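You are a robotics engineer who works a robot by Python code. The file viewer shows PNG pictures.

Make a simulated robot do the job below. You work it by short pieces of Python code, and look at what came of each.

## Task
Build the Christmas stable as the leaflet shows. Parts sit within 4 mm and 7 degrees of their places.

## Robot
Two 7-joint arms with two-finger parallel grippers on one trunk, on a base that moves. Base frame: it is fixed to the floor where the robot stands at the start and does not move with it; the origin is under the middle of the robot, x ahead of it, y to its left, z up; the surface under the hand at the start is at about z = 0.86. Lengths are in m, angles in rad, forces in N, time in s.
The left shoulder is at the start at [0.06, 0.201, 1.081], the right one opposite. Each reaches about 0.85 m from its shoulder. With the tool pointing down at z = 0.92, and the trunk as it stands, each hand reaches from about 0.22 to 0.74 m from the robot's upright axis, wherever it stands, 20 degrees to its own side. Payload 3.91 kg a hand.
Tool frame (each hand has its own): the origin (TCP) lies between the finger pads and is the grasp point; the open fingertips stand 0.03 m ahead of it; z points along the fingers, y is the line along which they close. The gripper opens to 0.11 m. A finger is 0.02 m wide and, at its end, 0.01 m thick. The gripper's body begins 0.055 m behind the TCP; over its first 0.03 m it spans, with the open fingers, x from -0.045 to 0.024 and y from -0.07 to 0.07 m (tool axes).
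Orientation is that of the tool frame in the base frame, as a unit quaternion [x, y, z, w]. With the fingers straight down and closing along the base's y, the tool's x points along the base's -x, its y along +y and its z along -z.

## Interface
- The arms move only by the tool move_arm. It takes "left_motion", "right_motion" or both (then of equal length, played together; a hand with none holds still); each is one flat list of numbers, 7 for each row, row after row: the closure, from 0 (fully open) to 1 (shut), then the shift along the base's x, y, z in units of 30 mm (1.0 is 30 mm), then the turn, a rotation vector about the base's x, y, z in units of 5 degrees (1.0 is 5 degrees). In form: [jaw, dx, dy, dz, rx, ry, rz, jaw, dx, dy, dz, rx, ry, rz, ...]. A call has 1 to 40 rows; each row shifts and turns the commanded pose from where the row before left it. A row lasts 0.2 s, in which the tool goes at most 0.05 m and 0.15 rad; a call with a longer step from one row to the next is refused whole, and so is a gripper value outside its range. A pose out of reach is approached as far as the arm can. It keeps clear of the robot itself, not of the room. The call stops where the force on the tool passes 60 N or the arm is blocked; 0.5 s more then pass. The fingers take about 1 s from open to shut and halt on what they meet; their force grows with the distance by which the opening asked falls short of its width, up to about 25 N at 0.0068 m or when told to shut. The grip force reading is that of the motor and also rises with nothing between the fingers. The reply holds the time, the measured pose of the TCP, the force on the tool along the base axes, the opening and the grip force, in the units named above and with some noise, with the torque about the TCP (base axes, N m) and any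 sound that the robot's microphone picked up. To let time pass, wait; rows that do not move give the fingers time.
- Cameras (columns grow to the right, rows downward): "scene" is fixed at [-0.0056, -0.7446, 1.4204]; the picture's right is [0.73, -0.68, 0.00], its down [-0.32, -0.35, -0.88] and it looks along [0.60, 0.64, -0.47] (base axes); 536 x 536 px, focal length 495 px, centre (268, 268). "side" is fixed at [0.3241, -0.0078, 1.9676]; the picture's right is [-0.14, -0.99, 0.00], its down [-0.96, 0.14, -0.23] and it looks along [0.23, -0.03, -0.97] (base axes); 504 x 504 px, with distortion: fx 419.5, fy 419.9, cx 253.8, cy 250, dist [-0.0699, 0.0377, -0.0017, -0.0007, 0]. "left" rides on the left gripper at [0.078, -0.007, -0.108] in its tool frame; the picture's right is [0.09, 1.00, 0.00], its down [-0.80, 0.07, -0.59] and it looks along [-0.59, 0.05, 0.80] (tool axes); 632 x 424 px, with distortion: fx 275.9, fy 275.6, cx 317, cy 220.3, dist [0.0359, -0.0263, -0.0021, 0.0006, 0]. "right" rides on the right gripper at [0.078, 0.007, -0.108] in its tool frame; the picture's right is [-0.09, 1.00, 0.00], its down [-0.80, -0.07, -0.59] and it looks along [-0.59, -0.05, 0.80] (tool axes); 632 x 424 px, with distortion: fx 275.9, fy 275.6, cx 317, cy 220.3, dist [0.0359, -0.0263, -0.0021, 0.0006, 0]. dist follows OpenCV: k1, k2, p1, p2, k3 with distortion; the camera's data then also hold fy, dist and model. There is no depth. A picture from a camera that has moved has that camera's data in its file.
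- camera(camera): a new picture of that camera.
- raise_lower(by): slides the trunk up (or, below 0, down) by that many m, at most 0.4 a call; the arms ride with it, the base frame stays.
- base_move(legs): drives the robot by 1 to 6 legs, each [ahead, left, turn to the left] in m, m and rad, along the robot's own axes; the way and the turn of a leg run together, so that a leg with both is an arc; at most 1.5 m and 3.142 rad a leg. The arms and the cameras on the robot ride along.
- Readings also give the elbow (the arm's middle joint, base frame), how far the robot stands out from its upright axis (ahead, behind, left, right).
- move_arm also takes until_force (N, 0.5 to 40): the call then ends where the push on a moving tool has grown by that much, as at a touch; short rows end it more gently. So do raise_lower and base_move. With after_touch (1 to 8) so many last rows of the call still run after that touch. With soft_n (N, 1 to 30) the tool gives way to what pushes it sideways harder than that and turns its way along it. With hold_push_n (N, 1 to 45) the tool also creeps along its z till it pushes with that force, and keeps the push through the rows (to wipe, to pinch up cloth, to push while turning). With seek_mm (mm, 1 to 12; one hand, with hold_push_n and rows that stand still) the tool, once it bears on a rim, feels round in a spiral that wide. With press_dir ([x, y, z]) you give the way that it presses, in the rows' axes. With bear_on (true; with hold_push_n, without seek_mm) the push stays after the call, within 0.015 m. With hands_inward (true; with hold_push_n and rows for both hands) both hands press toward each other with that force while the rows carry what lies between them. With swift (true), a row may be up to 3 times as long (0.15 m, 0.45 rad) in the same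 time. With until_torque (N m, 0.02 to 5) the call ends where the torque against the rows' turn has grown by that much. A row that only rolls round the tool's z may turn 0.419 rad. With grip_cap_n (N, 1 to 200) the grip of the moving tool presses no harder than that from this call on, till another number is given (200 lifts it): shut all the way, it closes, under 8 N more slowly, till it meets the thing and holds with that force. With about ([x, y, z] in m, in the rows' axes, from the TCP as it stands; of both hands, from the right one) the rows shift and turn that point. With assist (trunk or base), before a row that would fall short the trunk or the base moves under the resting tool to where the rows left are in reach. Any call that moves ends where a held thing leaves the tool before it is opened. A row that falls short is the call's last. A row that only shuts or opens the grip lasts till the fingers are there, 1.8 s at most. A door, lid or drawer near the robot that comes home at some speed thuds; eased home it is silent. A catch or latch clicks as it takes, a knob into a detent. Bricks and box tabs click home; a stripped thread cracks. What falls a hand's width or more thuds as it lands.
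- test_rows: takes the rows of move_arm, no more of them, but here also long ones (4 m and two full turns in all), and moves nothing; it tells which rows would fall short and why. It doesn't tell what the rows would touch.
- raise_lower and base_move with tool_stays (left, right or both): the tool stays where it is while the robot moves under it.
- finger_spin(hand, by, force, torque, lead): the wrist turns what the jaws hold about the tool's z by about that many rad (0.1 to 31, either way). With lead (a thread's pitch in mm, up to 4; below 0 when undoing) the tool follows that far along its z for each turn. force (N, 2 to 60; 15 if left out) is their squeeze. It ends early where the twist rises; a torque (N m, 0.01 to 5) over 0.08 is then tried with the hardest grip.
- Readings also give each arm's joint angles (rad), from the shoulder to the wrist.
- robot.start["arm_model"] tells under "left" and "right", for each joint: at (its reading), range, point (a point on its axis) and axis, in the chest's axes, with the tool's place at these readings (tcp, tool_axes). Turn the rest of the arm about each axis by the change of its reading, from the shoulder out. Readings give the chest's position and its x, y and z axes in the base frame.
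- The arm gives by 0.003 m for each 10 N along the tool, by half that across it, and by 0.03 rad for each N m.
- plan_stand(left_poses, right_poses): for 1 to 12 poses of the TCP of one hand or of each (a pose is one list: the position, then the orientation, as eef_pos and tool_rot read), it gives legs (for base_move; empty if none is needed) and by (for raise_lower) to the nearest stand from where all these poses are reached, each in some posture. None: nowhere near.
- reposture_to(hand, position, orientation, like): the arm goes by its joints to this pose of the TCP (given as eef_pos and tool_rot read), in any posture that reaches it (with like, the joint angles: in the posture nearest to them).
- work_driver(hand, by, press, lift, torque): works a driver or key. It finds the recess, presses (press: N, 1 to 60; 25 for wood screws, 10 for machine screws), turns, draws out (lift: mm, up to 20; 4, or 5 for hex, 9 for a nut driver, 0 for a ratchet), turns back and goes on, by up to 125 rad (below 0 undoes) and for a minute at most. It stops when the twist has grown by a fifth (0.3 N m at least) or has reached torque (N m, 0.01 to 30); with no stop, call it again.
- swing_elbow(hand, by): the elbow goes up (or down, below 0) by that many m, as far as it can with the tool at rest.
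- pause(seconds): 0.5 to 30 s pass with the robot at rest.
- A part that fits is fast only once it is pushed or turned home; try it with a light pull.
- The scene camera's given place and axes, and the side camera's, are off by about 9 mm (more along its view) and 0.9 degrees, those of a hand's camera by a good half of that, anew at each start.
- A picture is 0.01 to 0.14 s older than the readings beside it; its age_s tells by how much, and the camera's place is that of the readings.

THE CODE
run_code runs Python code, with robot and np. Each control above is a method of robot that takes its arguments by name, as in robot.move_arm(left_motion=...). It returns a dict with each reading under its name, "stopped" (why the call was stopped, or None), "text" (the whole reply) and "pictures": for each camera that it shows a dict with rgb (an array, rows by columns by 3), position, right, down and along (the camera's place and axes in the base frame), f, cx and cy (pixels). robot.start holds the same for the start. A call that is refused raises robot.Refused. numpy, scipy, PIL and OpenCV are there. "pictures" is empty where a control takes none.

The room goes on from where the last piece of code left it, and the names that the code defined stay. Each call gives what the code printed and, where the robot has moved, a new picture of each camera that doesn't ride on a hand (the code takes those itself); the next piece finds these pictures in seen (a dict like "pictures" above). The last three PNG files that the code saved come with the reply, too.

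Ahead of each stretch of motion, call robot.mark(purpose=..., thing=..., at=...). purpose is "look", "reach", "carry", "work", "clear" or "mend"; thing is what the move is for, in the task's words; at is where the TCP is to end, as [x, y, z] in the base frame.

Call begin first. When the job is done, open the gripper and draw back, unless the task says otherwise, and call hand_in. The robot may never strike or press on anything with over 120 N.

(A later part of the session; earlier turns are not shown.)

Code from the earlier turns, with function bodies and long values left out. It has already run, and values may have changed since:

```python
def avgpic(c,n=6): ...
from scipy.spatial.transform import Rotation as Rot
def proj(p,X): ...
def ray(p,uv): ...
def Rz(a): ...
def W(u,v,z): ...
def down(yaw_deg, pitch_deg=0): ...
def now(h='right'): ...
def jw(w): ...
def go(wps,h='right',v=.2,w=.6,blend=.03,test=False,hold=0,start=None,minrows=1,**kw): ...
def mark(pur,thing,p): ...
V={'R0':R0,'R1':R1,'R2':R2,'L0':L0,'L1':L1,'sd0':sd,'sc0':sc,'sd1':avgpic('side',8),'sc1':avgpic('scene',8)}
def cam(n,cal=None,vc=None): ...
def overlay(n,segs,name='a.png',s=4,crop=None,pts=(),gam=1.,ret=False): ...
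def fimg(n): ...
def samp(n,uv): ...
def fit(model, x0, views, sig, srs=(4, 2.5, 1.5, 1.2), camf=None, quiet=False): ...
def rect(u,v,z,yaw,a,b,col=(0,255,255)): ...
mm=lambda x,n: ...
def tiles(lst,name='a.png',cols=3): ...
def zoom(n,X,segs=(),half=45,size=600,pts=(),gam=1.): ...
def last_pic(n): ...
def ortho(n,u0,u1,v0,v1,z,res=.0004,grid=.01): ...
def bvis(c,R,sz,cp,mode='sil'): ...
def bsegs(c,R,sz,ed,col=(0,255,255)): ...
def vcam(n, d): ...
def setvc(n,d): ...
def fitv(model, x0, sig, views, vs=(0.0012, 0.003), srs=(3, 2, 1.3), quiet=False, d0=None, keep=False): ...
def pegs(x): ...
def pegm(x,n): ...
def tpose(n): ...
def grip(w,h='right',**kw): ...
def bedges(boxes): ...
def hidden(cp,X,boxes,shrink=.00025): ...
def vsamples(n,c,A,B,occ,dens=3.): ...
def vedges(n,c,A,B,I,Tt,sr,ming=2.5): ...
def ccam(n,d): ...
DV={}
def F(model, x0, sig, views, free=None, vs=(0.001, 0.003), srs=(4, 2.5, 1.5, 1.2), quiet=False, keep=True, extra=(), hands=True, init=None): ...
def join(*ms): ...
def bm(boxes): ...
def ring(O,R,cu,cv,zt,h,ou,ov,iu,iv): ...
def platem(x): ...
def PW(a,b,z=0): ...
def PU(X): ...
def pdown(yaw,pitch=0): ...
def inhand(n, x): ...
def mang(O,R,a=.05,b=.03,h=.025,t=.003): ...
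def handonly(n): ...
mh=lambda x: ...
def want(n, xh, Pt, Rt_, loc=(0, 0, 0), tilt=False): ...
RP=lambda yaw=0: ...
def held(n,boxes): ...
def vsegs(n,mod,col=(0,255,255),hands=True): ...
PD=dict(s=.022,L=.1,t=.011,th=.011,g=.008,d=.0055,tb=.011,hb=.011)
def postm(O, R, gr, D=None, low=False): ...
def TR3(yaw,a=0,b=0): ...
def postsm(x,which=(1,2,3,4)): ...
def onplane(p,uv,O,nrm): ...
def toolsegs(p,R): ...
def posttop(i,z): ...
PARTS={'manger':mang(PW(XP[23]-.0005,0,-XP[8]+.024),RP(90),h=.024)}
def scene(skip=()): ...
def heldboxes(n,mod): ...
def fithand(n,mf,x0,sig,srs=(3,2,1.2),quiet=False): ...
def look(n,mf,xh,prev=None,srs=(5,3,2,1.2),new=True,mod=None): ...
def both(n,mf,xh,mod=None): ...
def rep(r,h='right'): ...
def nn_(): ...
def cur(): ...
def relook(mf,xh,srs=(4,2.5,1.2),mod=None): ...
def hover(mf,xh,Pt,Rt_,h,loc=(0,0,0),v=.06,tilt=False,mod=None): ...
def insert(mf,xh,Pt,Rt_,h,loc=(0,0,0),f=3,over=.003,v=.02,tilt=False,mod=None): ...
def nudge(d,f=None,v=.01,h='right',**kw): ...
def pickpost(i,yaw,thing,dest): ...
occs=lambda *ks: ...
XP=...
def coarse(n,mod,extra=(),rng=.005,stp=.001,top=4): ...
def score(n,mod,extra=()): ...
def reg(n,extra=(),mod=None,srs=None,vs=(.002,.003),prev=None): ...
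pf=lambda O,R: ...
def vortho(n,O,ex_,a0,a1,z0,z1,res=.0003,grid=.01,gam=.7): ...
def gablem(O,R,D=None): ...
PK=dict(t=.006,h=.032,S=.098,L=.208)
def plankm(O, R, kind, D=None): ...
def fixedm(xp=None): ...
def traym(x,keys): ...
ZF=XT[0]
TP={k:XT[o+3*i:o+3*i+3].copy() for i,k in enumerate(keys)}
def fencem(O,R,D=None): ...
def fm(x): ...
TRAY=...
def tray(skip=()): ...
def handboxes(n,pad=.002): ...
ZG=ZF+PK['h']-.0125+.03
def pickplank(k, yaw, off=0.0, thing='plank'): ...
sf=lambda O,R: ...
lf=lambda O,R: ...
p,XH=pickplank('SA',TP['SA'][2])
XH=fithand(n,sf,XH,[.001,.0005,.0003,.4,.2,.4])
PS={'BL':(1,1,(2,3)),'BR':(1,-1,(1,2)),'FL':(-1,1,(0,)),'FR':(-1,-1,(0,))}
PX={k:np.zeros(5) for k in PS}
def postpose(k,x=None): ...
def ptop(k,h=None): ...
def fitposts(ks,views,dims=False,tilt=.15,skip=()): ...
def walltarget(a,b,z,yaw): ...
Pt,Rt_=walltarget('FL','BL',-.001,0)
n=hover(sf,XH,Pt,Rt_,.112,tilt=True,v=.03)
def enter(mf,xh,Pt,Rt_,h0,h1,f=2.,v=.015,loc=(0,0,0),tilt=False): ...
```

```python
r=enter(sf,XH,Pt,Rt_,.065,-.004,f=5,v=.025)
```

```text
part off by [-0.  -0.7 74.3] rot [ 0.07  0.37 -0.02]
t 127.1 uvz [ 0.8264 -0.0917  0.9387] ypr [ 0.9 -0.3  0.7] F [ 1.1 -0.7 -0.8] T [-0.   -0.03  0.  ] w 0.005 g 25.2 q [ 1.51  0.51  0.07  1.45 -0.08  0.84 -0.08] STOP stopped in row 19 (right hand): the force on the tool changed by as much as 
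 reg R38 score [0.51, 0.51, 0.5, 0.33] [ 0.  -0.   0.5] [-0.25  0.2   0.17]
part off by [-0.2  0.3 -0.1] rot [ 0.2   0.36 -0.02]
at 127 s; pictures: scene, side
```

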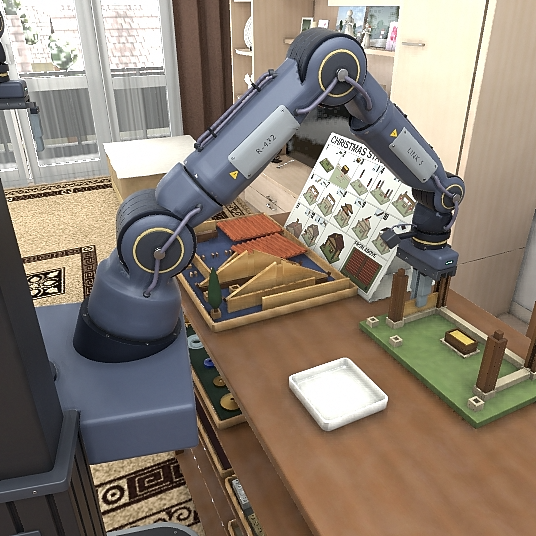

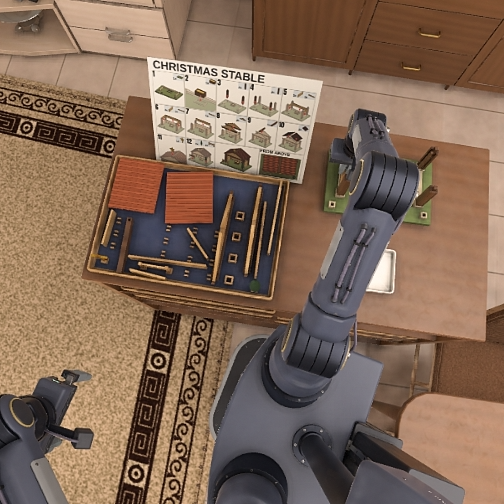

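```python
def release(thing,w=.016):
    mark('clear',thing,now()[0]+[0,0,.1]); r=grip(w); return now()
def toplank(k,yaw,off,via,thing,w=.016,h=.05,v=.25):
    R=down(yaw); pg=W(*TP[k][:2],ZG)+off*R[:,0]; mark('reach',thing,pg)
    r=go(via+[(pg+[0,0,h+.05],R,jw(w)),(pg+[0,0,h],R,None)],v=v,w=.7,blend=.03,hold=2)
    n=nn_(); last_pic(n); reg(n,mod=tray())
    x=F(lambda x:plankm(W(x[0],x[1],ZF),TR3(x[2]),k[0]),TP[k],[.001,.001,.5],[n],free=[],extra=tray(skip=[k])[2],srs=(2,1.2),quiet=True); print('plank now',x,'was',TP[k])
    overlay(n,vsegs(n,tray()),'a.png',s=2,crop=(60,0,580,270),gam=.7)
PARTS['wL1']=plankm(Pt,Rt_,'S')
p,R=release('short plank')
toplank('SB',TP['SB'][2],0,[(np.r_[p[:2],1.065],R,None),(W(.70,.05,1.06),down(15),None)],'short plank')
```

```text
t 127.9 uvz [ 0.8265 -0.0935  0.9387] ypr [ 1.1 -0.4  0.6] F [-0.4 -1.  -0.1] T [-0.03  0.01 -0.04] w 0.016 g 0.1 q [ 1.51  0.51  0.07  1.45 -0.08  0.85 -0.08]  
t 131.6 uvz [0.568  0.2738 0.963 ] ypr [42.3  0.1 -0.2] F [-0.4 -0.3  0.6] T [-0.   -0.02  0.02] w 0.016 g 0.1 q [ 0.68  0.48  0.42  1.89 -0.74  0.83  0.82]  
 reg R39 score [0.55, 0.55, 0.55, 0.55] [-0.8 -0.1 -0.7] [-0.19  0.1  -0.07]
plank now [ 0.5662  0.2704 42.3831] was [ 0.5661  0.2702 42.4182]
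at 132 s; pictures: scene, side, a.png
```

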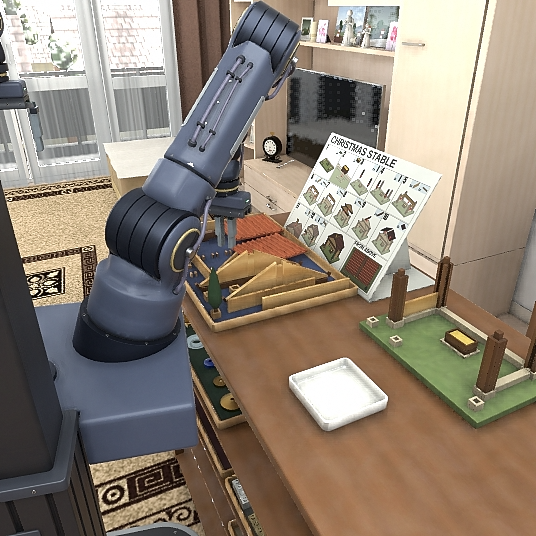

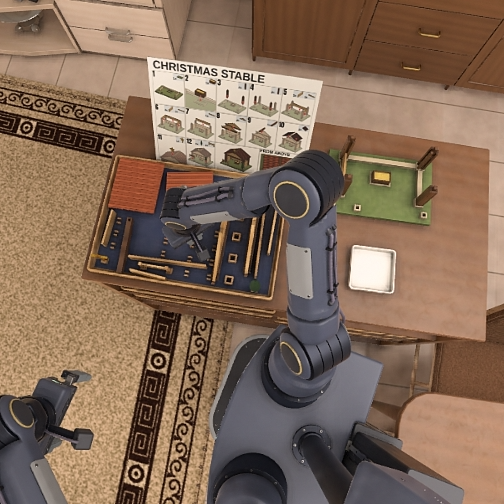

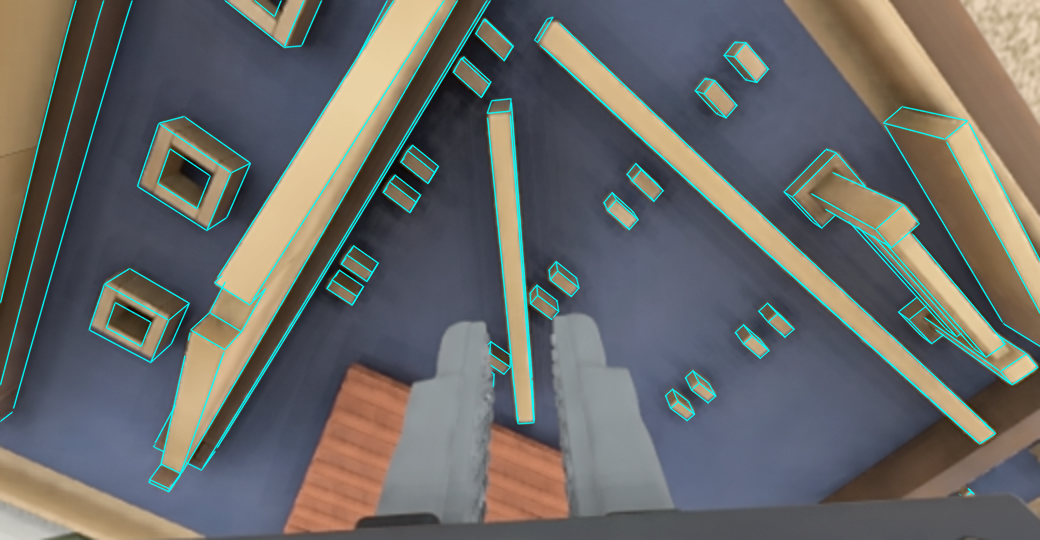

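```python
p,XH=pickplank('SB',TP['SB'][2])
Pt=PW(0,-XP[5],-.001); mark('carry','short plank',Pt+[0,0,.049])
r=go([(p+[0,0,.13],None,None),(W(.69,-.02,1.085),down(20),None),(W(.81,-.28,1.085),pdown(0),None),(Pt+[0,0,.175],pdown(0),None)],v=.25,blend=.04,hold=2)
def arrive(mf,xh,posts):
    n=nn_(); last_pic(n); xh=fithand(n,mf,xh,[.001,.0005,.0003,.4,.2,.4]); look(n,mf,xh,new=False); fitposts(posts,[n]); return xh
XH=arrive(sf,XH,['FR'])
Pt,Rt_=walltarget('FR','BR',-.001,0); _=want(cur(),XH,Pt,Rt_)
overlay(cur(),both(cur(),sf,XH),'a.png',s=3,crop=(240,0,540,270),gam=.7)
```

```text
t 133.4 uvz [0.5656 0.268  0.9134] ypr [42.7 -0.1  0.4] F [-0.9 -0.1  0. ] T [-0.   -0.02  0.05] w 0.016 g 0.1 q [ 0.69  0.59  0.36  1.91 -0.85  0.71  0.88]  
t 134.2 uvz [0.5653 0.2687 0.9142] ypr [42.9  0.3  0.5] F [-0.   0.7  0.8] T [-0.01 -0.    0.  ] w 0.005 g 25.1 q [ 0.69  0.59  0.36  1.92 -0.86  0.7   0.88]  
 reg R40 score [0.47, 0.47, 0.43, 0.42] [-0.1 -0.3 -1.7] [-0.24  0.08 -0.17]
expected [-0.0017  0.      0.0488  0.      0.0823  0.    ]
fit [-0.0021  0.0002  0.0485 -0.058   0.2867  0.2523] 
 +- [0.0001 0.0001 0.0004 0.1154 0.1513 0.0658]
 n 74 med 0.22 inl 0.91
t 138.5 uvz [ 0.8275 -0.3129  1.0651] ypr [ 0.8 -0.1 -0.3] F [-0.1  0.2 -0.5] T [0.01 0.03 0.02] w 0.0049 g 25.0 q [ 1.78  0.53 -0.26  0.98  0.27  1.31 -0.67]  
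fit [-0.0021  0.0001  0.0485  0.1466  0.3727  0.0784] 
 +- [0.0001 0.0001 0.0003 0.1233 0.1681 0.0853]
 n 73 med 0.22 inl 0.92
 reg R41 score [0.61, 0.61, 0.61, 0.61] [-1.2 -0.3 -1.5] [-0.05 -0.05 -0.01]
FR foot [0.44 0.01] yaw,tilt [ 0.94 -0.03  0.11] top [0.63 0.05]
part off by [ -0.7  -1.8 125.5] rot [-0.56  0.51 -0.13]
at 139 s; pictures: scene, side, a.png
```

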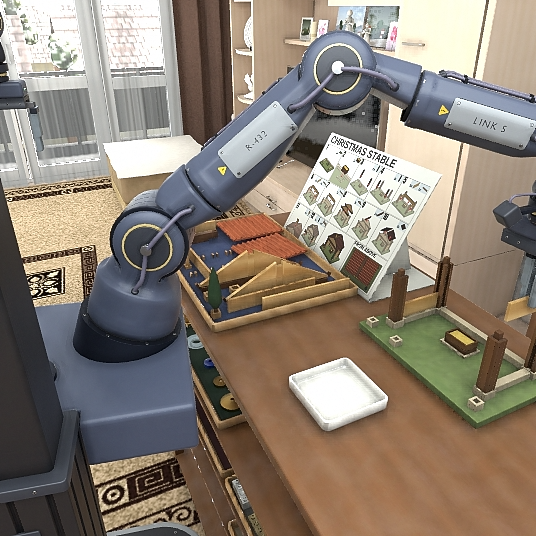

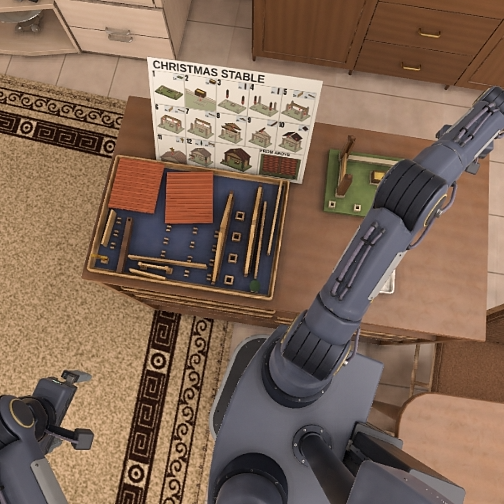

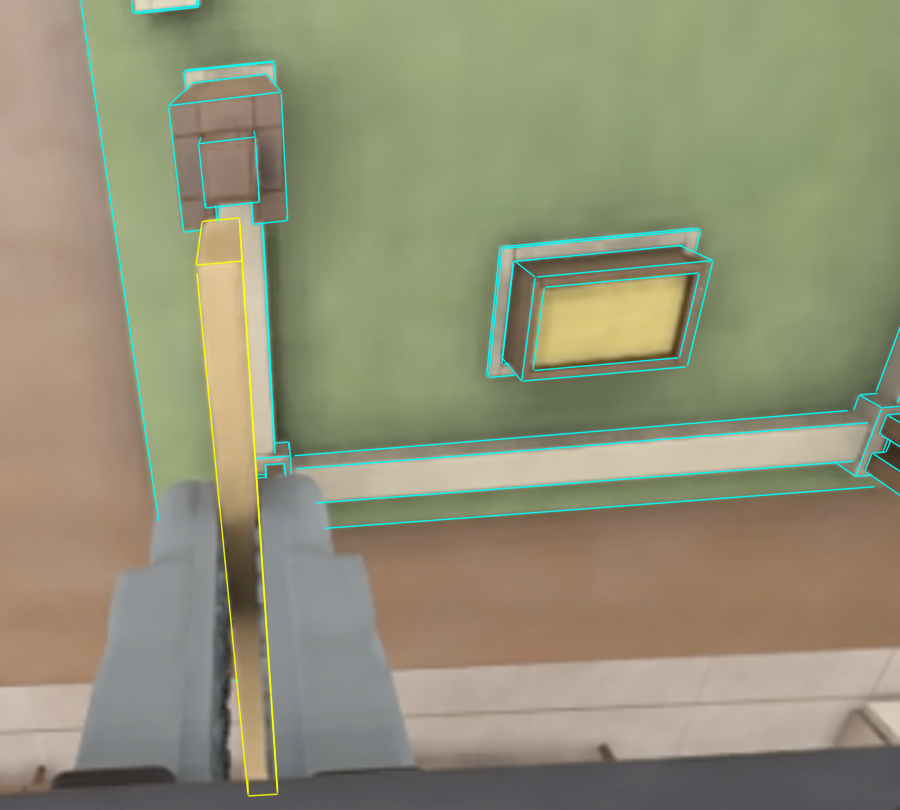

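```python
def slotin(mf,xh,Pt,Rt_,loc=(0,0,0)):
    z0=PU(Pt)[2]
    hover(mf,xh,Pt,Rt_,.111-z0,tilt=True,v=.03,loc=loc)
    r=enter(mf,xh,Pt,Rt_,.110-z0,.08-z0,loc=loc)
    if r['stopped']: print('CAUGHT'); return False
    r=enter(mf,xh,Pt,Rt_,.07-z0,-.004,f=5,v=.025,loc=loc); return True
ok=slotin(sf,XH,Pt,Rt_)
```

```text
part off by [ -0.7  -1.8 125.5] rot [-0.56  0.51 -0.13]
t 140.0 uvz [ 0.8287 -0.31    1.0504] ypr [0.8 0.1 0. ] F [-0.1 -0.1  0. ] T [-0.02  0.03  0.  ] w 0.0049 g 25.4 q [ 1.78  0.55 -0.25  1.    0.28  1.28 -0.67]  
 reg R42 score [0.6, 0.6, 0.6, 0.6] [-0.8 -1.1 -1.3] [ 0.01  0.02 -0.02]
part off by [  0.6   0.6 110.9] rot [-0.12  0.33 -0.16]
part off by [  0.6   0.6 110.9] rot [-0.12  0.33 -0.16]
t 142.9 uvz [ 0.8285 -0.3105  1.021 ] ypr [0.9 0.  0.2] F [-0.6  0.8 -0.7] T [-0.04 -0.01  0.  ] w 0.0049 g 25.0 q [ 1.78  0.58 -0.25  1.03  0.29  1.22 -0.68]  
 reg R43 score [0.61, 0.61, 0.61, 0.61] [-0.  -1.2 -1.1] [-0.13  0.01 -0.07]
part off by [ 1.  -0.1 81.8] rot [-0.12  0.37 -0.15]
part off by [ 1.  -0.1 81.8] rot [-0.12  0.37 -0.15]
t 147.4 uvz [ 0.8279 -0.3099  0.9384] ypr [1. 0. 0.] F [-0.1 -1.2  1. ] T [-0.02 -0.02  0.01] w 0.0049 g 25.0 q [ 1.77  0.7  -0.23  1.09  0.31  1.04 -0.7 ] STOP stopped in row 20 (right hand): the force on the tool changed by as much as 
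 reg R44 score [0.48, 0.48, 0.38, 0.36] [-0.6 -1.5 -0. ] [ 0.07  0.11 -0.08]
part off by [-0.2  0.4  0.2] rot [-0.04  0.44 -0.06]
at 147 s; pictures: scene, side
```

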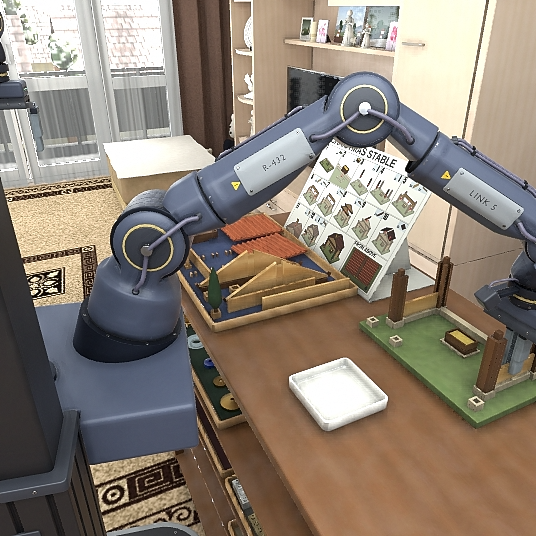

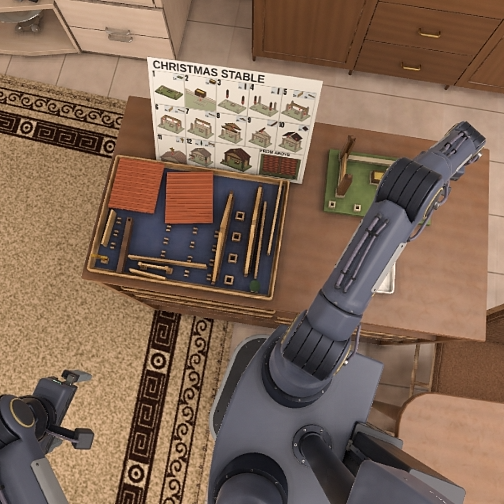

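```python
PARTS['wR1']=plankm(Pt,Rt_,'S')
p,R=release('short plank')
toplank('LA',TP['LA'][2],.042,[(np.r_[p[:2],1.065],R,None),(W(.69,-.04,1.06),down(0),None)],'long plank',w=.015)
```

```text
t 148.2 uvz [ 0.829  -0.3112  0.9393] ypr [0.8 0.3 0.5] F [ 0.8 -0.7 -0.3] T [0.   0.   0.01] w 0.0156 g 0.1 q [ 1.78  0.71 -0.22  1.08  0.32  1.05 -0.71]  
t 151.7 uvz [0.6288 0.0783 0.9615] ypr [-1.3 -0.1 -0.1] F [ 0.1 -0.3  0.3] T [0. 0. 0.] w 0.0156 g 0.0 q [ 0.99  0.17  0.08  2.15 -0.42  0.58  0.78]  
 reg R45 score [0.6, 0.6, 0.6, 0.59] [ 0.2 -1.9 -1.3] [-0.31  0.08  0.04]
plank now [ 0.672   0.0757 -1.7262] was [ 0.6714  0.0757 -1.6904]
at 152 s; pictures: scene, side, a.png
```

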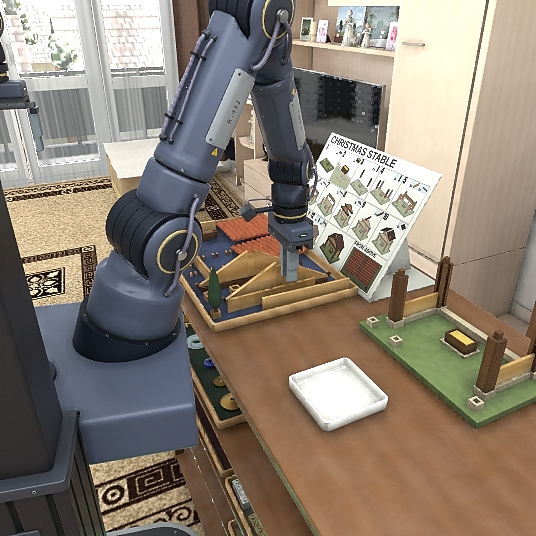

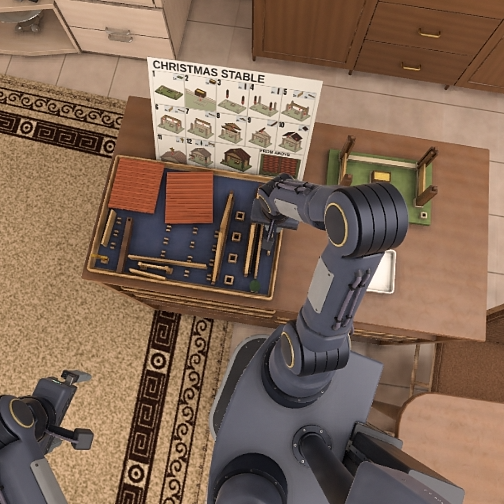

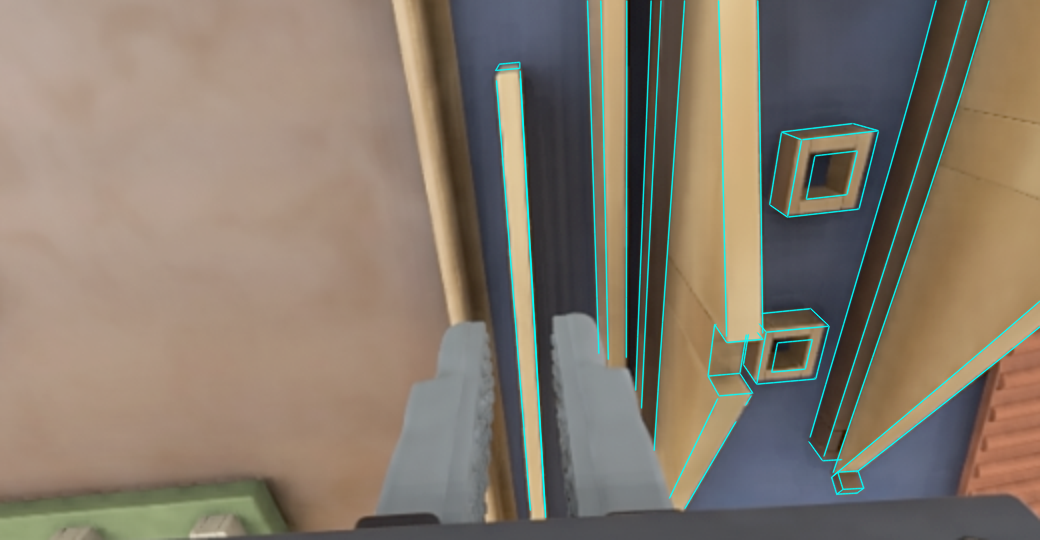

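```python
p,XH=pickplank('LA',TP['LA'][2],.042)
Pt=PW(XP[4],0,-.001); pt=Pt+RP(0)@[0,-.042,0]; mark('carry','long plank',pt+[0,0,.049])
r=go([(p+[0,0,.05],None,None),(W(.635,.03,1.075),down(3),None),(W(.76,-.17,1.085),down(55),None),(pt+[0,0,.19],pdown(90),None),(pt+[0,0,.175],pdown(90),None)],v=.2,w=.6,blend=.03,hold=2)
XH[5]=.09; XH[3]=.15
def arrive(mf,xh,posts,sig=(.001,.0005,.0003,.2,.15,.15)):
    n=nn_(); last_pic(n); xh=fithand(n,mf,xh,sig); look(n,mf,xh,new=False); fitposts(posts,[n]); return xh
XH=arrive(lf,XH,['BR'])
Pt,Rt_=walltarget('BR','BL',-.001,90); _=want(cur(),XH,Pt,Rt_)
overlay(cur(),both(cur(),lf,XH),'a.png',s=3,crop=(240,0,632,270),gam=.7)
```

```text
t 153.7 uvz [0.6302 0.078  0.9136] ypr [-1.8  0.3 -0. ] F [-0.  -0.2  0.6] T [-0.02 -0.04 -0.01] w 0.0156 g 0.2 q [ 1.02  0.31  0.07  2.16 -0.57  0.43  0.92]  
t 154.4 uvz [0.6299 0.0784 0.9137] ypr [-1.8  0.2 -0.1] F [ 0.   0.2 -0.8] T [ 0.02 -0.02  0.  ] w 0.0049 g 25.2 q [ 1.01  0.31  0.07  2.16 -0.57  0.43  0.93]  
 reg R46 score [0.48, 0.48, 0.47, 0.47] [-3.8 -1.8 -1.7] [0.22 0.09 0.16]
expected [-0.0453  0.      0.0484  0.      0.1118  0.    ]
fit [-0.0449  0.0001  0.0482 -0.1464  0.1614  0.2933] 
 +- [0.0001 0.0001 0.0004 0.1488 0.1984 0.0825]
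 n 41 med 0.27 inl 0.71
t 158.9 uvz [ 0.8819 -0.2436  1.0668] ypr [91.   0.   0.7] F [-0.3 -0.2 -1. ] T [0.   0.02 0.  ] w 0.0048 g 24.8 q [ 1.63  0.6  -0.24  0.83  0.22  1.4  -2.05]  
fit [-0.045   0.0001  0.0482  0.0948  0.1387  0.2437] 
 +- [0.0001 0.0001 0.0003 0.123  0.1485 0.0731]
 n 39 med 0.2 inl 0.85
 reg R47 score [0.59, 0.59, 0.59, 0.59] [-1.6  1.5 -0.9] [-0.06  0.42 -0.1 ]
BR foot [0.77 0.02] yaw,tilt [-0.13 -0.17  0.03] top [0.82 0.31]
part off by [ -4.    3.7 128.3] rot [-0.3   1.11 -0.18]
at 159 s; pictures: scene, side, a.png
```

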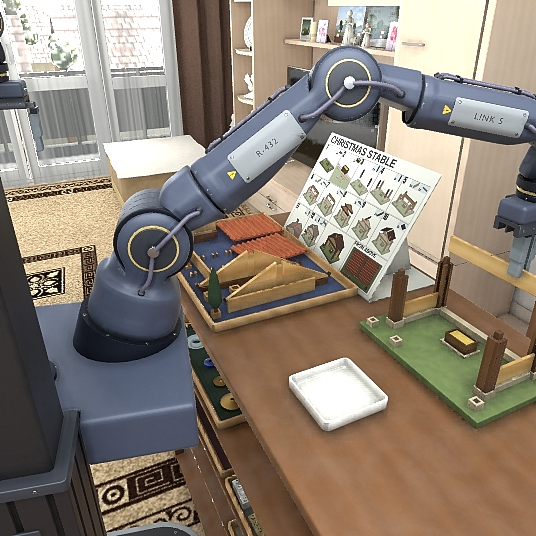

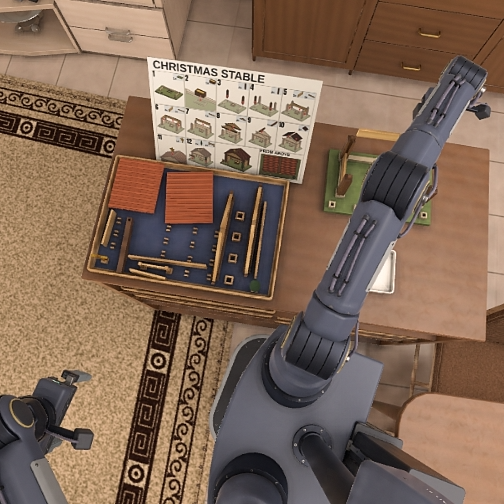

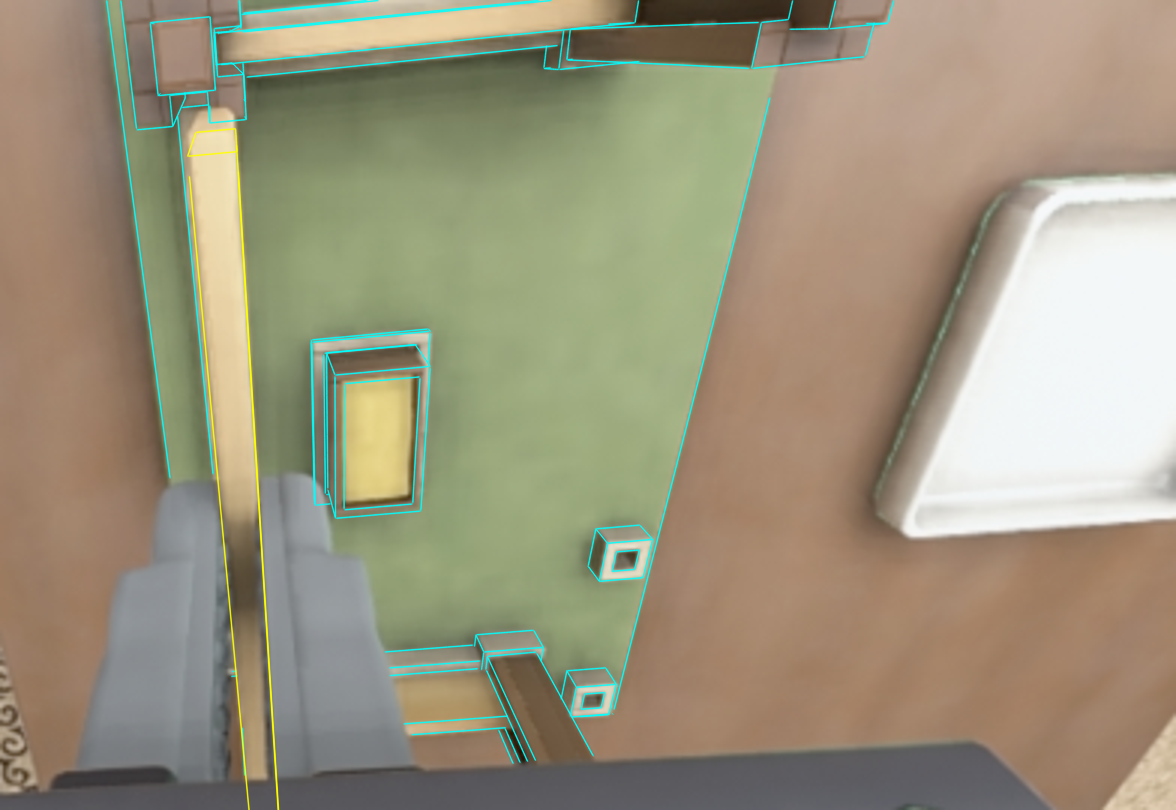

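```python
def hscore(n,mod):
    A,B,occ=mod;c=cam(n); I,Tt=vsamples(n,c,A,B,list(occ)+handonly(n)); I2,T2,q,nn,wt=vedges(n,c,A,B,I,Tt,1.5)
    e=((proj(c,A[I2]+T2[:,None]*(B-A)[I2])-q)*nn).sum(1); return float((wt*np.exp(-.5*(e/.45)**2)).sum())
def fithand2(n,mf,x0,sig,dxs=np.arange(-.004,.0041,.001)):
    res=[]
    for dx in dxs:
        x=np.array(x0,float); x[0]+=dx; x=fithand(n,mf,x,sig,srs=(2,1.2),quiet=True); res.append((hscore(n,mf(*inhand(n,x))),x))
    res.sort(key=lambda a:-a[0]); print(' inhand',res[0][1].round(4),[(round(s,1),round(x[0]*1e3,1)) for s,x in res[:5]]); return res[0][1]
SIGP=(.001,.0005,.0003,.2,.15,.15)
n=cur(); XH=fithand2(n,lf,XH,SIGP); look(n,lf,XH,new=False); fitposts(['BR','FR'],[n])
Pt,Rt_=walltarget('BR','BL',-.001,90); _=want(n,XH,Pt,Rt_)
tiles([overlay(n,s_,s=8,crop=(270,0,350,70),gam=.7,ret=True) for s_ in [both(n,lf,XH),[]]],'a.png',2)
```

```text
inhand [-0.0451  0.      0.0483  0.1005  0.1078  0.3081] [(30.0, np.float64(-45.1)), (29.9, np.float64(-42.5)), (29.8, np.float64(-40.6)), (28.9, np.float64(-42.3)), (28.3, np.float64(-43.4))]
 reg R47 score [0.6, 0.6, 0.6, 0.6] [-1.2  1.8 -0.6] [-0.15  0.47 -0.02]
BR foot [0.55 0.01] yaw,tilt [ 0.19 -0.18  0.15] top [0.82 0.31]
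FR foot [0.07 0.17] yaw,tilt [-0.78  0.03  0.09] top [0.22 0.12]
part off by [ -4.1   3.7 128.6] rot [-0.27  1.02 -0.23]
at 159 s; pictures: a.png
```

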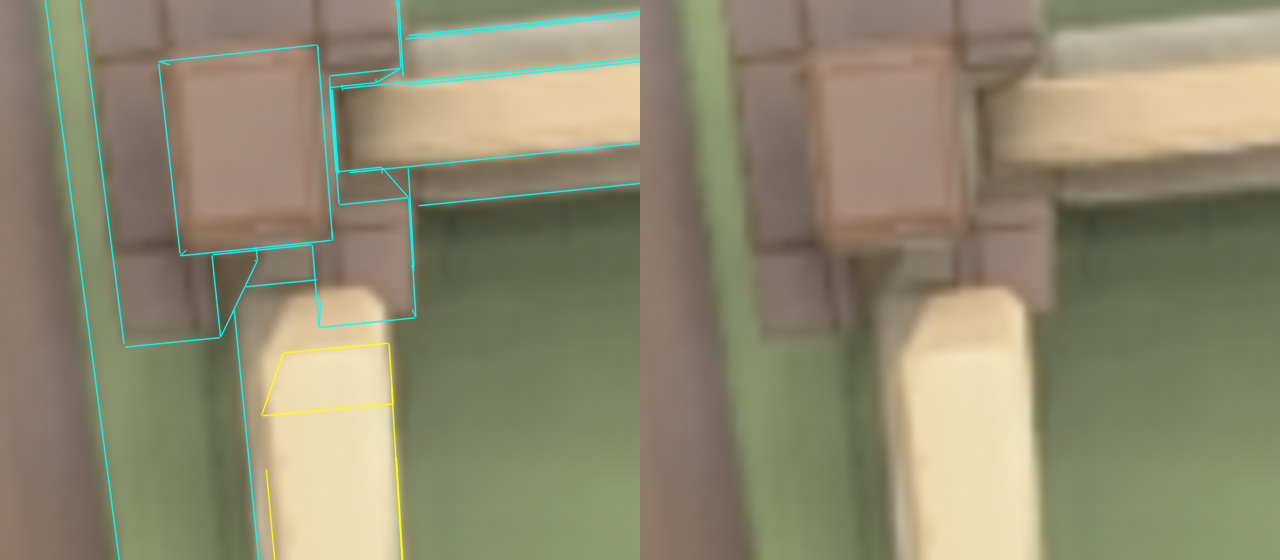

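```python
def nearend(n,xh,kind,rng=.005):
    O,R=inhand(n,xh); c=cam(n); s=np.arange(-rng,rng,.00005)
    pr=np.mean([samp(n,proj(c,O+(-PK[kind]/2+s)[:,None]*R[:,0]+y*R[:,1])) for y in(-.001,0,.001)],0)
    g=np.linalg.norm(pr[10:]-pr[:-10],axis=1); i=g.argmax(); xh=np.array(xh); xh[0]-=s[5+i]
    pk=[(round(s[5+j]*1e3,2),round(g[j],1)) for j in range(1,len(g)-1) if g[j]>g[j-1] and g[j]>=g[j+1] and g[j]>.3*g[i]]; print(' end peaks',[(float(a),float(b)) for a,b in pk],'x',round(xh[0],5)); return xh
XH[0]=-.042; XH=nearend(n,XH,'L'); XH=fithand(n,lf,XH,(1e-5,.0005,.0003,.2,.15,.15),srs=(1.5,1.2))
fitposts(['BL'],['R41','R42','R43'],skip=['wR1'],tilt=.05)
PX['BR']=np.array([.00075,0,0,0,0]); PARTS['BR']=postm(*postpose('BR'),PS['BR'][2])
Pt,Rt_=walltarget('BR','BL',-.001,90); _=want(n,XH,Pt,Rt_)
V['sc5']=avgpic('scene'); DV['sc5']=DV['sc4'].copy(); F(lambda x:scene(),[],[],['sc5'],srs=(1.5,1.2),extra=lf(*inhand(n,XH))[2])
O,Rp=inhand(n,XH)
tiles([overlay(n,both(n,lf,XH),s=8,crop=(270,0,350,70),gam=.7,ret=True),zoom('sc5',ptop('BL',.115),vsegs('sc5',join(scene(),lf(O,Rp))),(24,21),640)],'a.png',2)
```

```text
end peaks [(0.3, 49.8)] x -0.0423
fit [-0.0423 -0.      0.0483  0.2011  0.0398  0.3135] 
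 +- [0.     0.0001 0.0003 0.1224 0.1359 0.0752]
 n 42 med 0.29 inl 0.71
BL foot [0.31 0.27] yaw,tilt [-0.5  -0.02 -0.01] top [0.29 0.3 ]
part off by [ -3.9   1.1 128.5] rot [-0.21  0.92 -0.3 ]
 n 759 med 0.28 inl 0.76
  sc5 759 [0.5 0.1 1.3] [-0.16  0.13 -0.07] +- [0.3 0.3 0.3]
at 159 s; pictures: a.png
```

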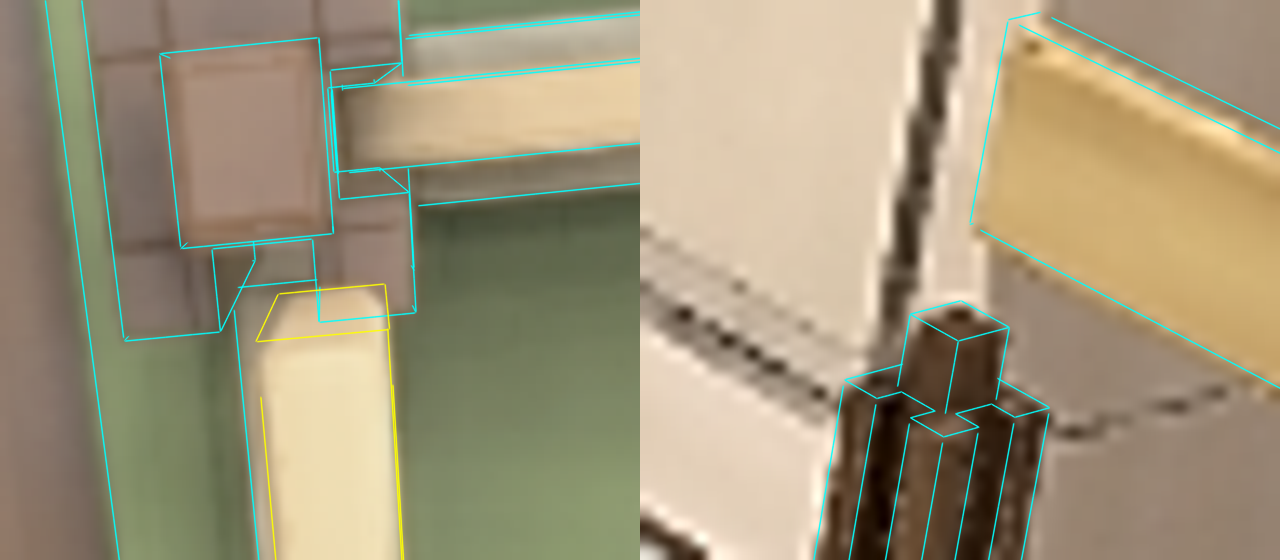

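```python
def toolray(n,uv):
    p,R=tpose(n); return ray(cam(n),uv)@R
def edgeline(n,cols,rowf,sr=5,mode='edge'):
    out=[]
    for cx_ in cols:
        rr=rowf(cx_)+np.arange(-sr,sr,.1); pr=np.mean([samp(n,np.c_[np.full(len(rr),cx_+k),rr-.04*k]) for k in(-2,-1,0,1,2)],0)
        if mode=='edge':
            g=np.linalg.norm(pr[10:]-pr[:-10],axis=1); i=g.argmax(); w_=np.clip(g-.6*g[i],0,None)*(np.abs(np.arange(len(g))-i)<15); out.append((cx_,(rr[5:-5]*w_).sum()/w_.sum()))
    return np.array(out)
def planen(D):
    k=np.ones(len(D),bool)
    for _ in range(4):
        nr=np.linalg.svd(D[k])[2][2]; e=D@nr; k=np.abs(e)<max(2*np.median(np.abs(e))*1.48,1e-5)
    return nr*np.sign(nr[0]),np.median(np.abs(e))*276
for m_ in ['R2','R1','R7','R14','R47','R41','R32']:
    e1=edgeline(m_,np.arange(200,450,4) if m_ in('R1','R2') else np.r_[np.arange(100,210,4),np.arange(430,550,4)],lambda c:273.5-(c-90)*(26/470))
    n1,r1=planen(toolray(m_,e1))
    e2=edgeline(m_,np.arange(70,600,4),lambda c:355-(c-40)*(20.5/590),sr=5)
    n2,r2=planen(toolray(m_,e2)); y=np.cross(n1,n2); y/=y[1]
    print(m_,n1,round(r1,2),n2,round(r2,2),'y axis: yaw',np.degrees(-y[0]).round(2),'roll',np.degrees(y[2]).round(2))
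overlay('R2',[],'a.png',s=2,crop=(0,230,632,424),gam=.5)
```

```text
R2 [0.7114 0.0042 0.7028] 0.06 [0.494  0.0131 0.8694] 0.76 y axis: yaw -1.16 roll -1.52
R1 [0.7117 0.0042 0.7024] 0.07 [0.4836 0.0039 0.8753] 0.21 y axis: yaw 0.19 roll -0.15
R7 [0.7115 0.004  0.7026] 0.07 [0.4939 0.0195 0.8693] 0.72 y axis: yaw -2.16 roll -2.51
R14 [0.7115 0.0035 0.7027] 0.06 [0.4961 0.0128 0.8682] 0.42 y axis: yaw -1.26 roll -1.56
R47 [0.7113 0.0052 0.7028] 0.09 [0.4991 0.0082 0.8665] 0.12 y axis: yaw -0.27 roll -0.7
R41 [0.7117 0.004  0.7025] 0.07 [0.4933 0.0215 0.8696] 0.66 y axis: yaw -2.44 roll -2.8
R32 [0.7117 0.0042 0.7025] 0.1 [0.4991 0.0083 0.8665] 0.13 y axis: yaw -0.47 roll -0.82
at 159 s; pictures: a.png
```

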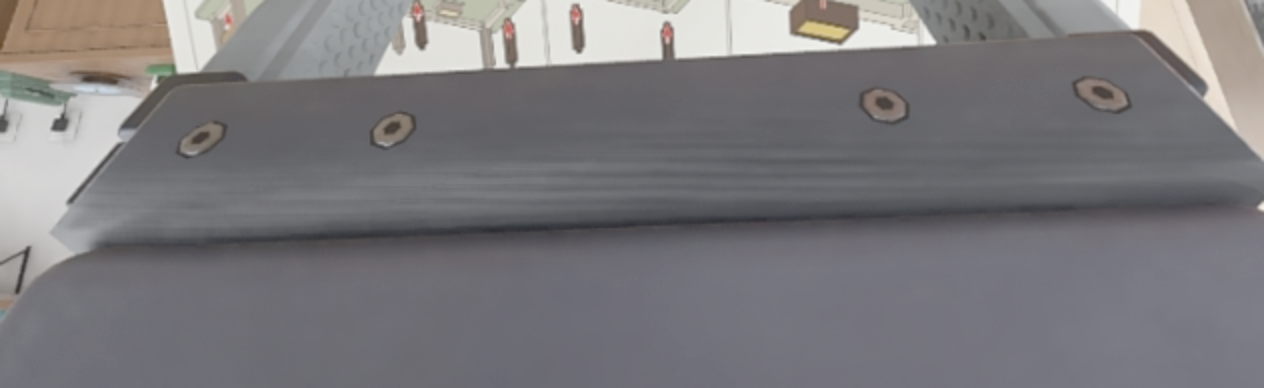

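```python
XH[3]=-.12;XH[5]=.23; XH=fithand(n,lf,XH,(1e-5,.0005,.0003,.02,.1,.02),srs=(1.5,1.2))
ok=slotin(lf,XH,Pt,Rt_)
V['sc5']=avgpic('scene'); n=cur(); O,Rp=inhand(n,XH)
tiles([overlay(n,both(n,lf,XH),s=6,crop=(260,0,367,93),gam=.7,ret=True),zoom('sc5',ptop('BL',.05),vsegs('sc5',join(scene(),lf(O,Rp))),(40,35),640)],'a.png',2)
```

```text
fit [-0.0423  0.0002  0.0483 -0.1169  0.0583  0.2315] 
 +- [0.     0.     0.0003 0.0199 0.0897 0.0195]
 n 40 med 0.27 inl 0.82
part off by [ -4.1   1.1 128.5] rot [-0.23  1.24 -0.22]
t 160.6 uvz [ 0.8852 -0.2441  1.0498] ypr [91.   0.4 -0.6] F [ 0.5 -0.2 -0.7] T [ 0.01  0.   -0.03] w 0.0048 g 25.1 q [ 1.64  0.61 -0.23  0.86  0.23  1.34 -2.06]  
 reg R48 score [0.59, 0.59, 0.59, 0.59] [-1.1  0.8 -0.5] [-0.15  0.34 -0.01]
part off by [  0.7  -0.  111.4] rot [ 0.15 -0.12 -0.27]
part off by [  0.7  -0.  111.4] rot [ 0.15 -0.12 -0.27]
t 163.5 uvz [ 0.8839 -0.2444  1.0183] ypr [91.6  0.  -0.9] F [-0.2  0.6  0.4] T [ 0.03 -0.01 -0.01] w 0.0048 g 24.8 q [ 1.64  0.64 -0.22  0.92  0.23  1.25 -2.08]  
 reg R49 score [0.56, 0.56, 0.55, 0.55] [-1.4  0.8 -0.4] [-0.1   0.34  0.06]
part off by [-1.2 -0.5 79.9] rot [-0.12 -0.43  0.38]
part off by [-1.2 -0.5 79.9] rot [-0.12 -0.43  0.38]
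t 168.1 uvz [ 0.8859 -0.2438  0.9401] ypr [91.  -0.1 -1. ] F [ 0.8 -0.8  1.8] T [ 0.03 -0.01 -0.04] w 0.0048 g 25.4 q [ 1.63  0.75 -0.21  0.96  0.24  1.09 -2.07] STOP stopped in row 20 (right hand): the force on the tool changed by as much as 
 reg R50 score [0.45, 0.43, 0.37, 0.33] [-3.1  1.7  1.1] [ 0.   -0.01  0.05]
part off by [-0.   0.8  3.1] rot [-0.15 -0.87 -0.16]
at 168 s; pictures: scene, side, a.png
```

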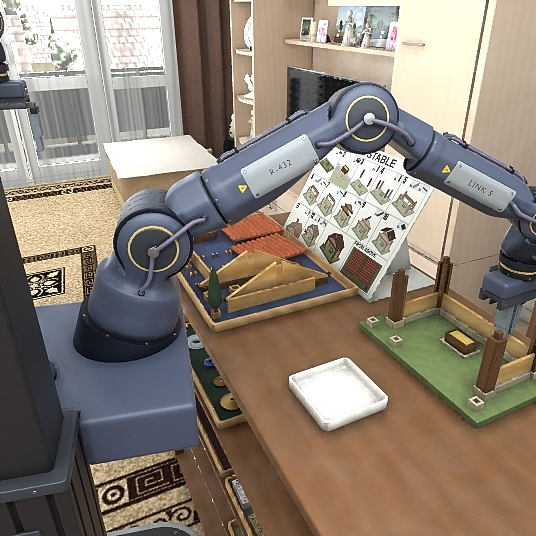

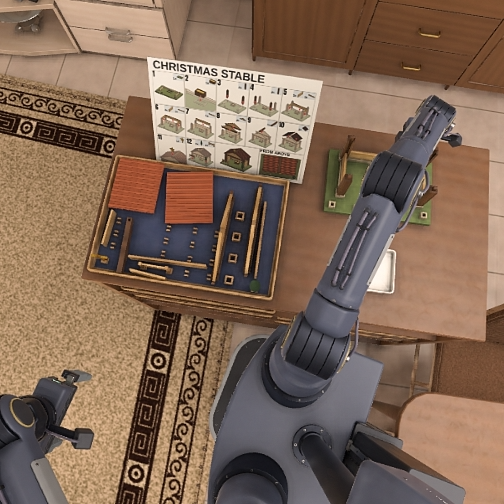

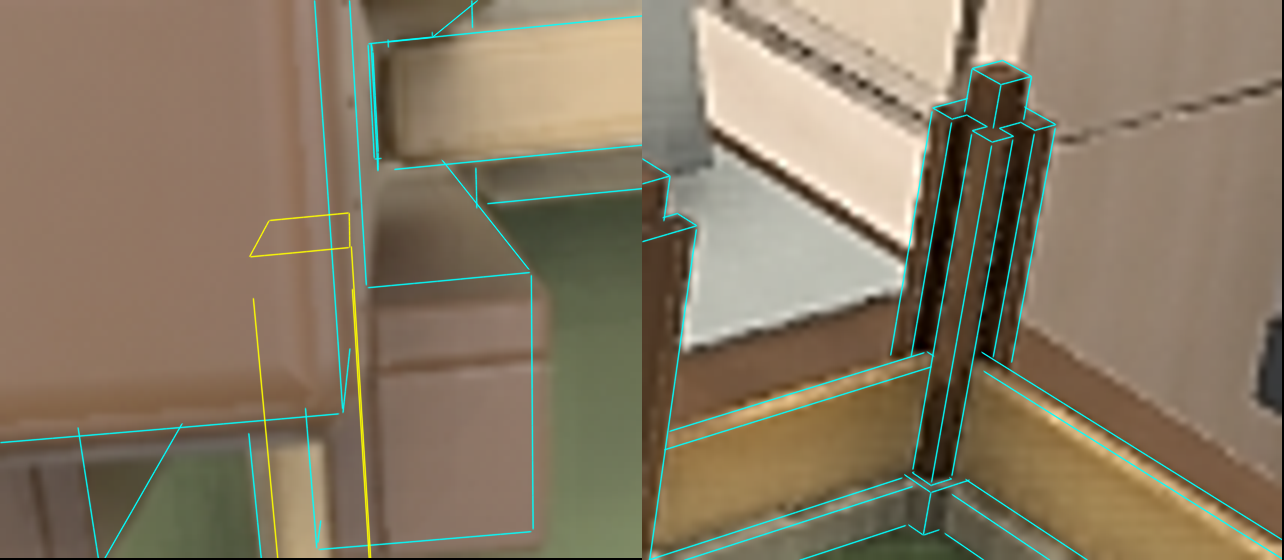

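```python
Pt[2]=XP[2]; PARTS['wB1']=plankm(Pt,Rt_,'L')
for k,ab in [('wL1',('FL','BL')),('wR1',('FR','BR'))]: PARTS[k]=plankm(*walltarget(*ab,0,0),'S')
p,R=release('long plank')
r=go([(np.r_[p[:2],1.065],R,None)],v=.2,hold=2); n=nn_(); last_pic(n); reg(n); fitposts(['BR','FR'],[n])
overlay(n,vsegs(n,scene()),'b.png',s=2,crop=(200,0,632,270),gam=.7)
toplank('SC',TP['SC'][2],0,[(W(.64,.10,1.06),down(87),None)],'short plank',w=.013,h=.052)
```

```text
t 168.8 uvz [ 0.8845 -0.2421  0.9398] ypr [91.   0.  -0.9] F [ 0.3 -0.1  0.8] T [ 0.03  0.02 -0.01] w 0.0158 g 0.1 q [ 1.63  0.75 -0.21  0.96  0.24  1.09 -2.07]  
t 170.5 uvz [ 0.8856 -0.2431  1.0653] ypr [91.  -0.1 -0.9] F [-0.1  0.3  0.6] T [-0.04 -0.01 -0.01] w 0.0158 g 0.1 q [ 1.64  0.59 -0.22  0.84  0.21  1.36 -2.05]  
 reg R51 score [0.63, 0.63, 0.63, 0.63] [-1.7  1.9  0.4] [ 0.    0.36 -0.12]
BR foot [0.74 0.14] yaw,tilt [ 0.48 -0.15  0.06] top [0.84 0.38]
FR foot [-0.63  0.07] yaw,tilt [-0.86 -0.08  0.03] top [-0.58  0.21]
t 175.0 uvz [0.4644 0.3853 0.9643] ypr [84.5  0.2 -0.2] F [-0.7 -0.4  0.9] T [-0.   -0.03  0.  ] w 0.0133 g 0.0 q [ 0.24  0.7   0.3   1.67 -0.7   0.92  0.34]  
 reg R52 score [0.62, 0.62, 0.62, 0.48] [-2.9  0.8 -0.2] [ 0.36 -0.28 -0.  ]
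plank now [ 0.4638  0.3855 84.5914] was [ 0.4638  0.3849 84.6183]
at 175 s; pictures: scene, side, b.png, a.png
```

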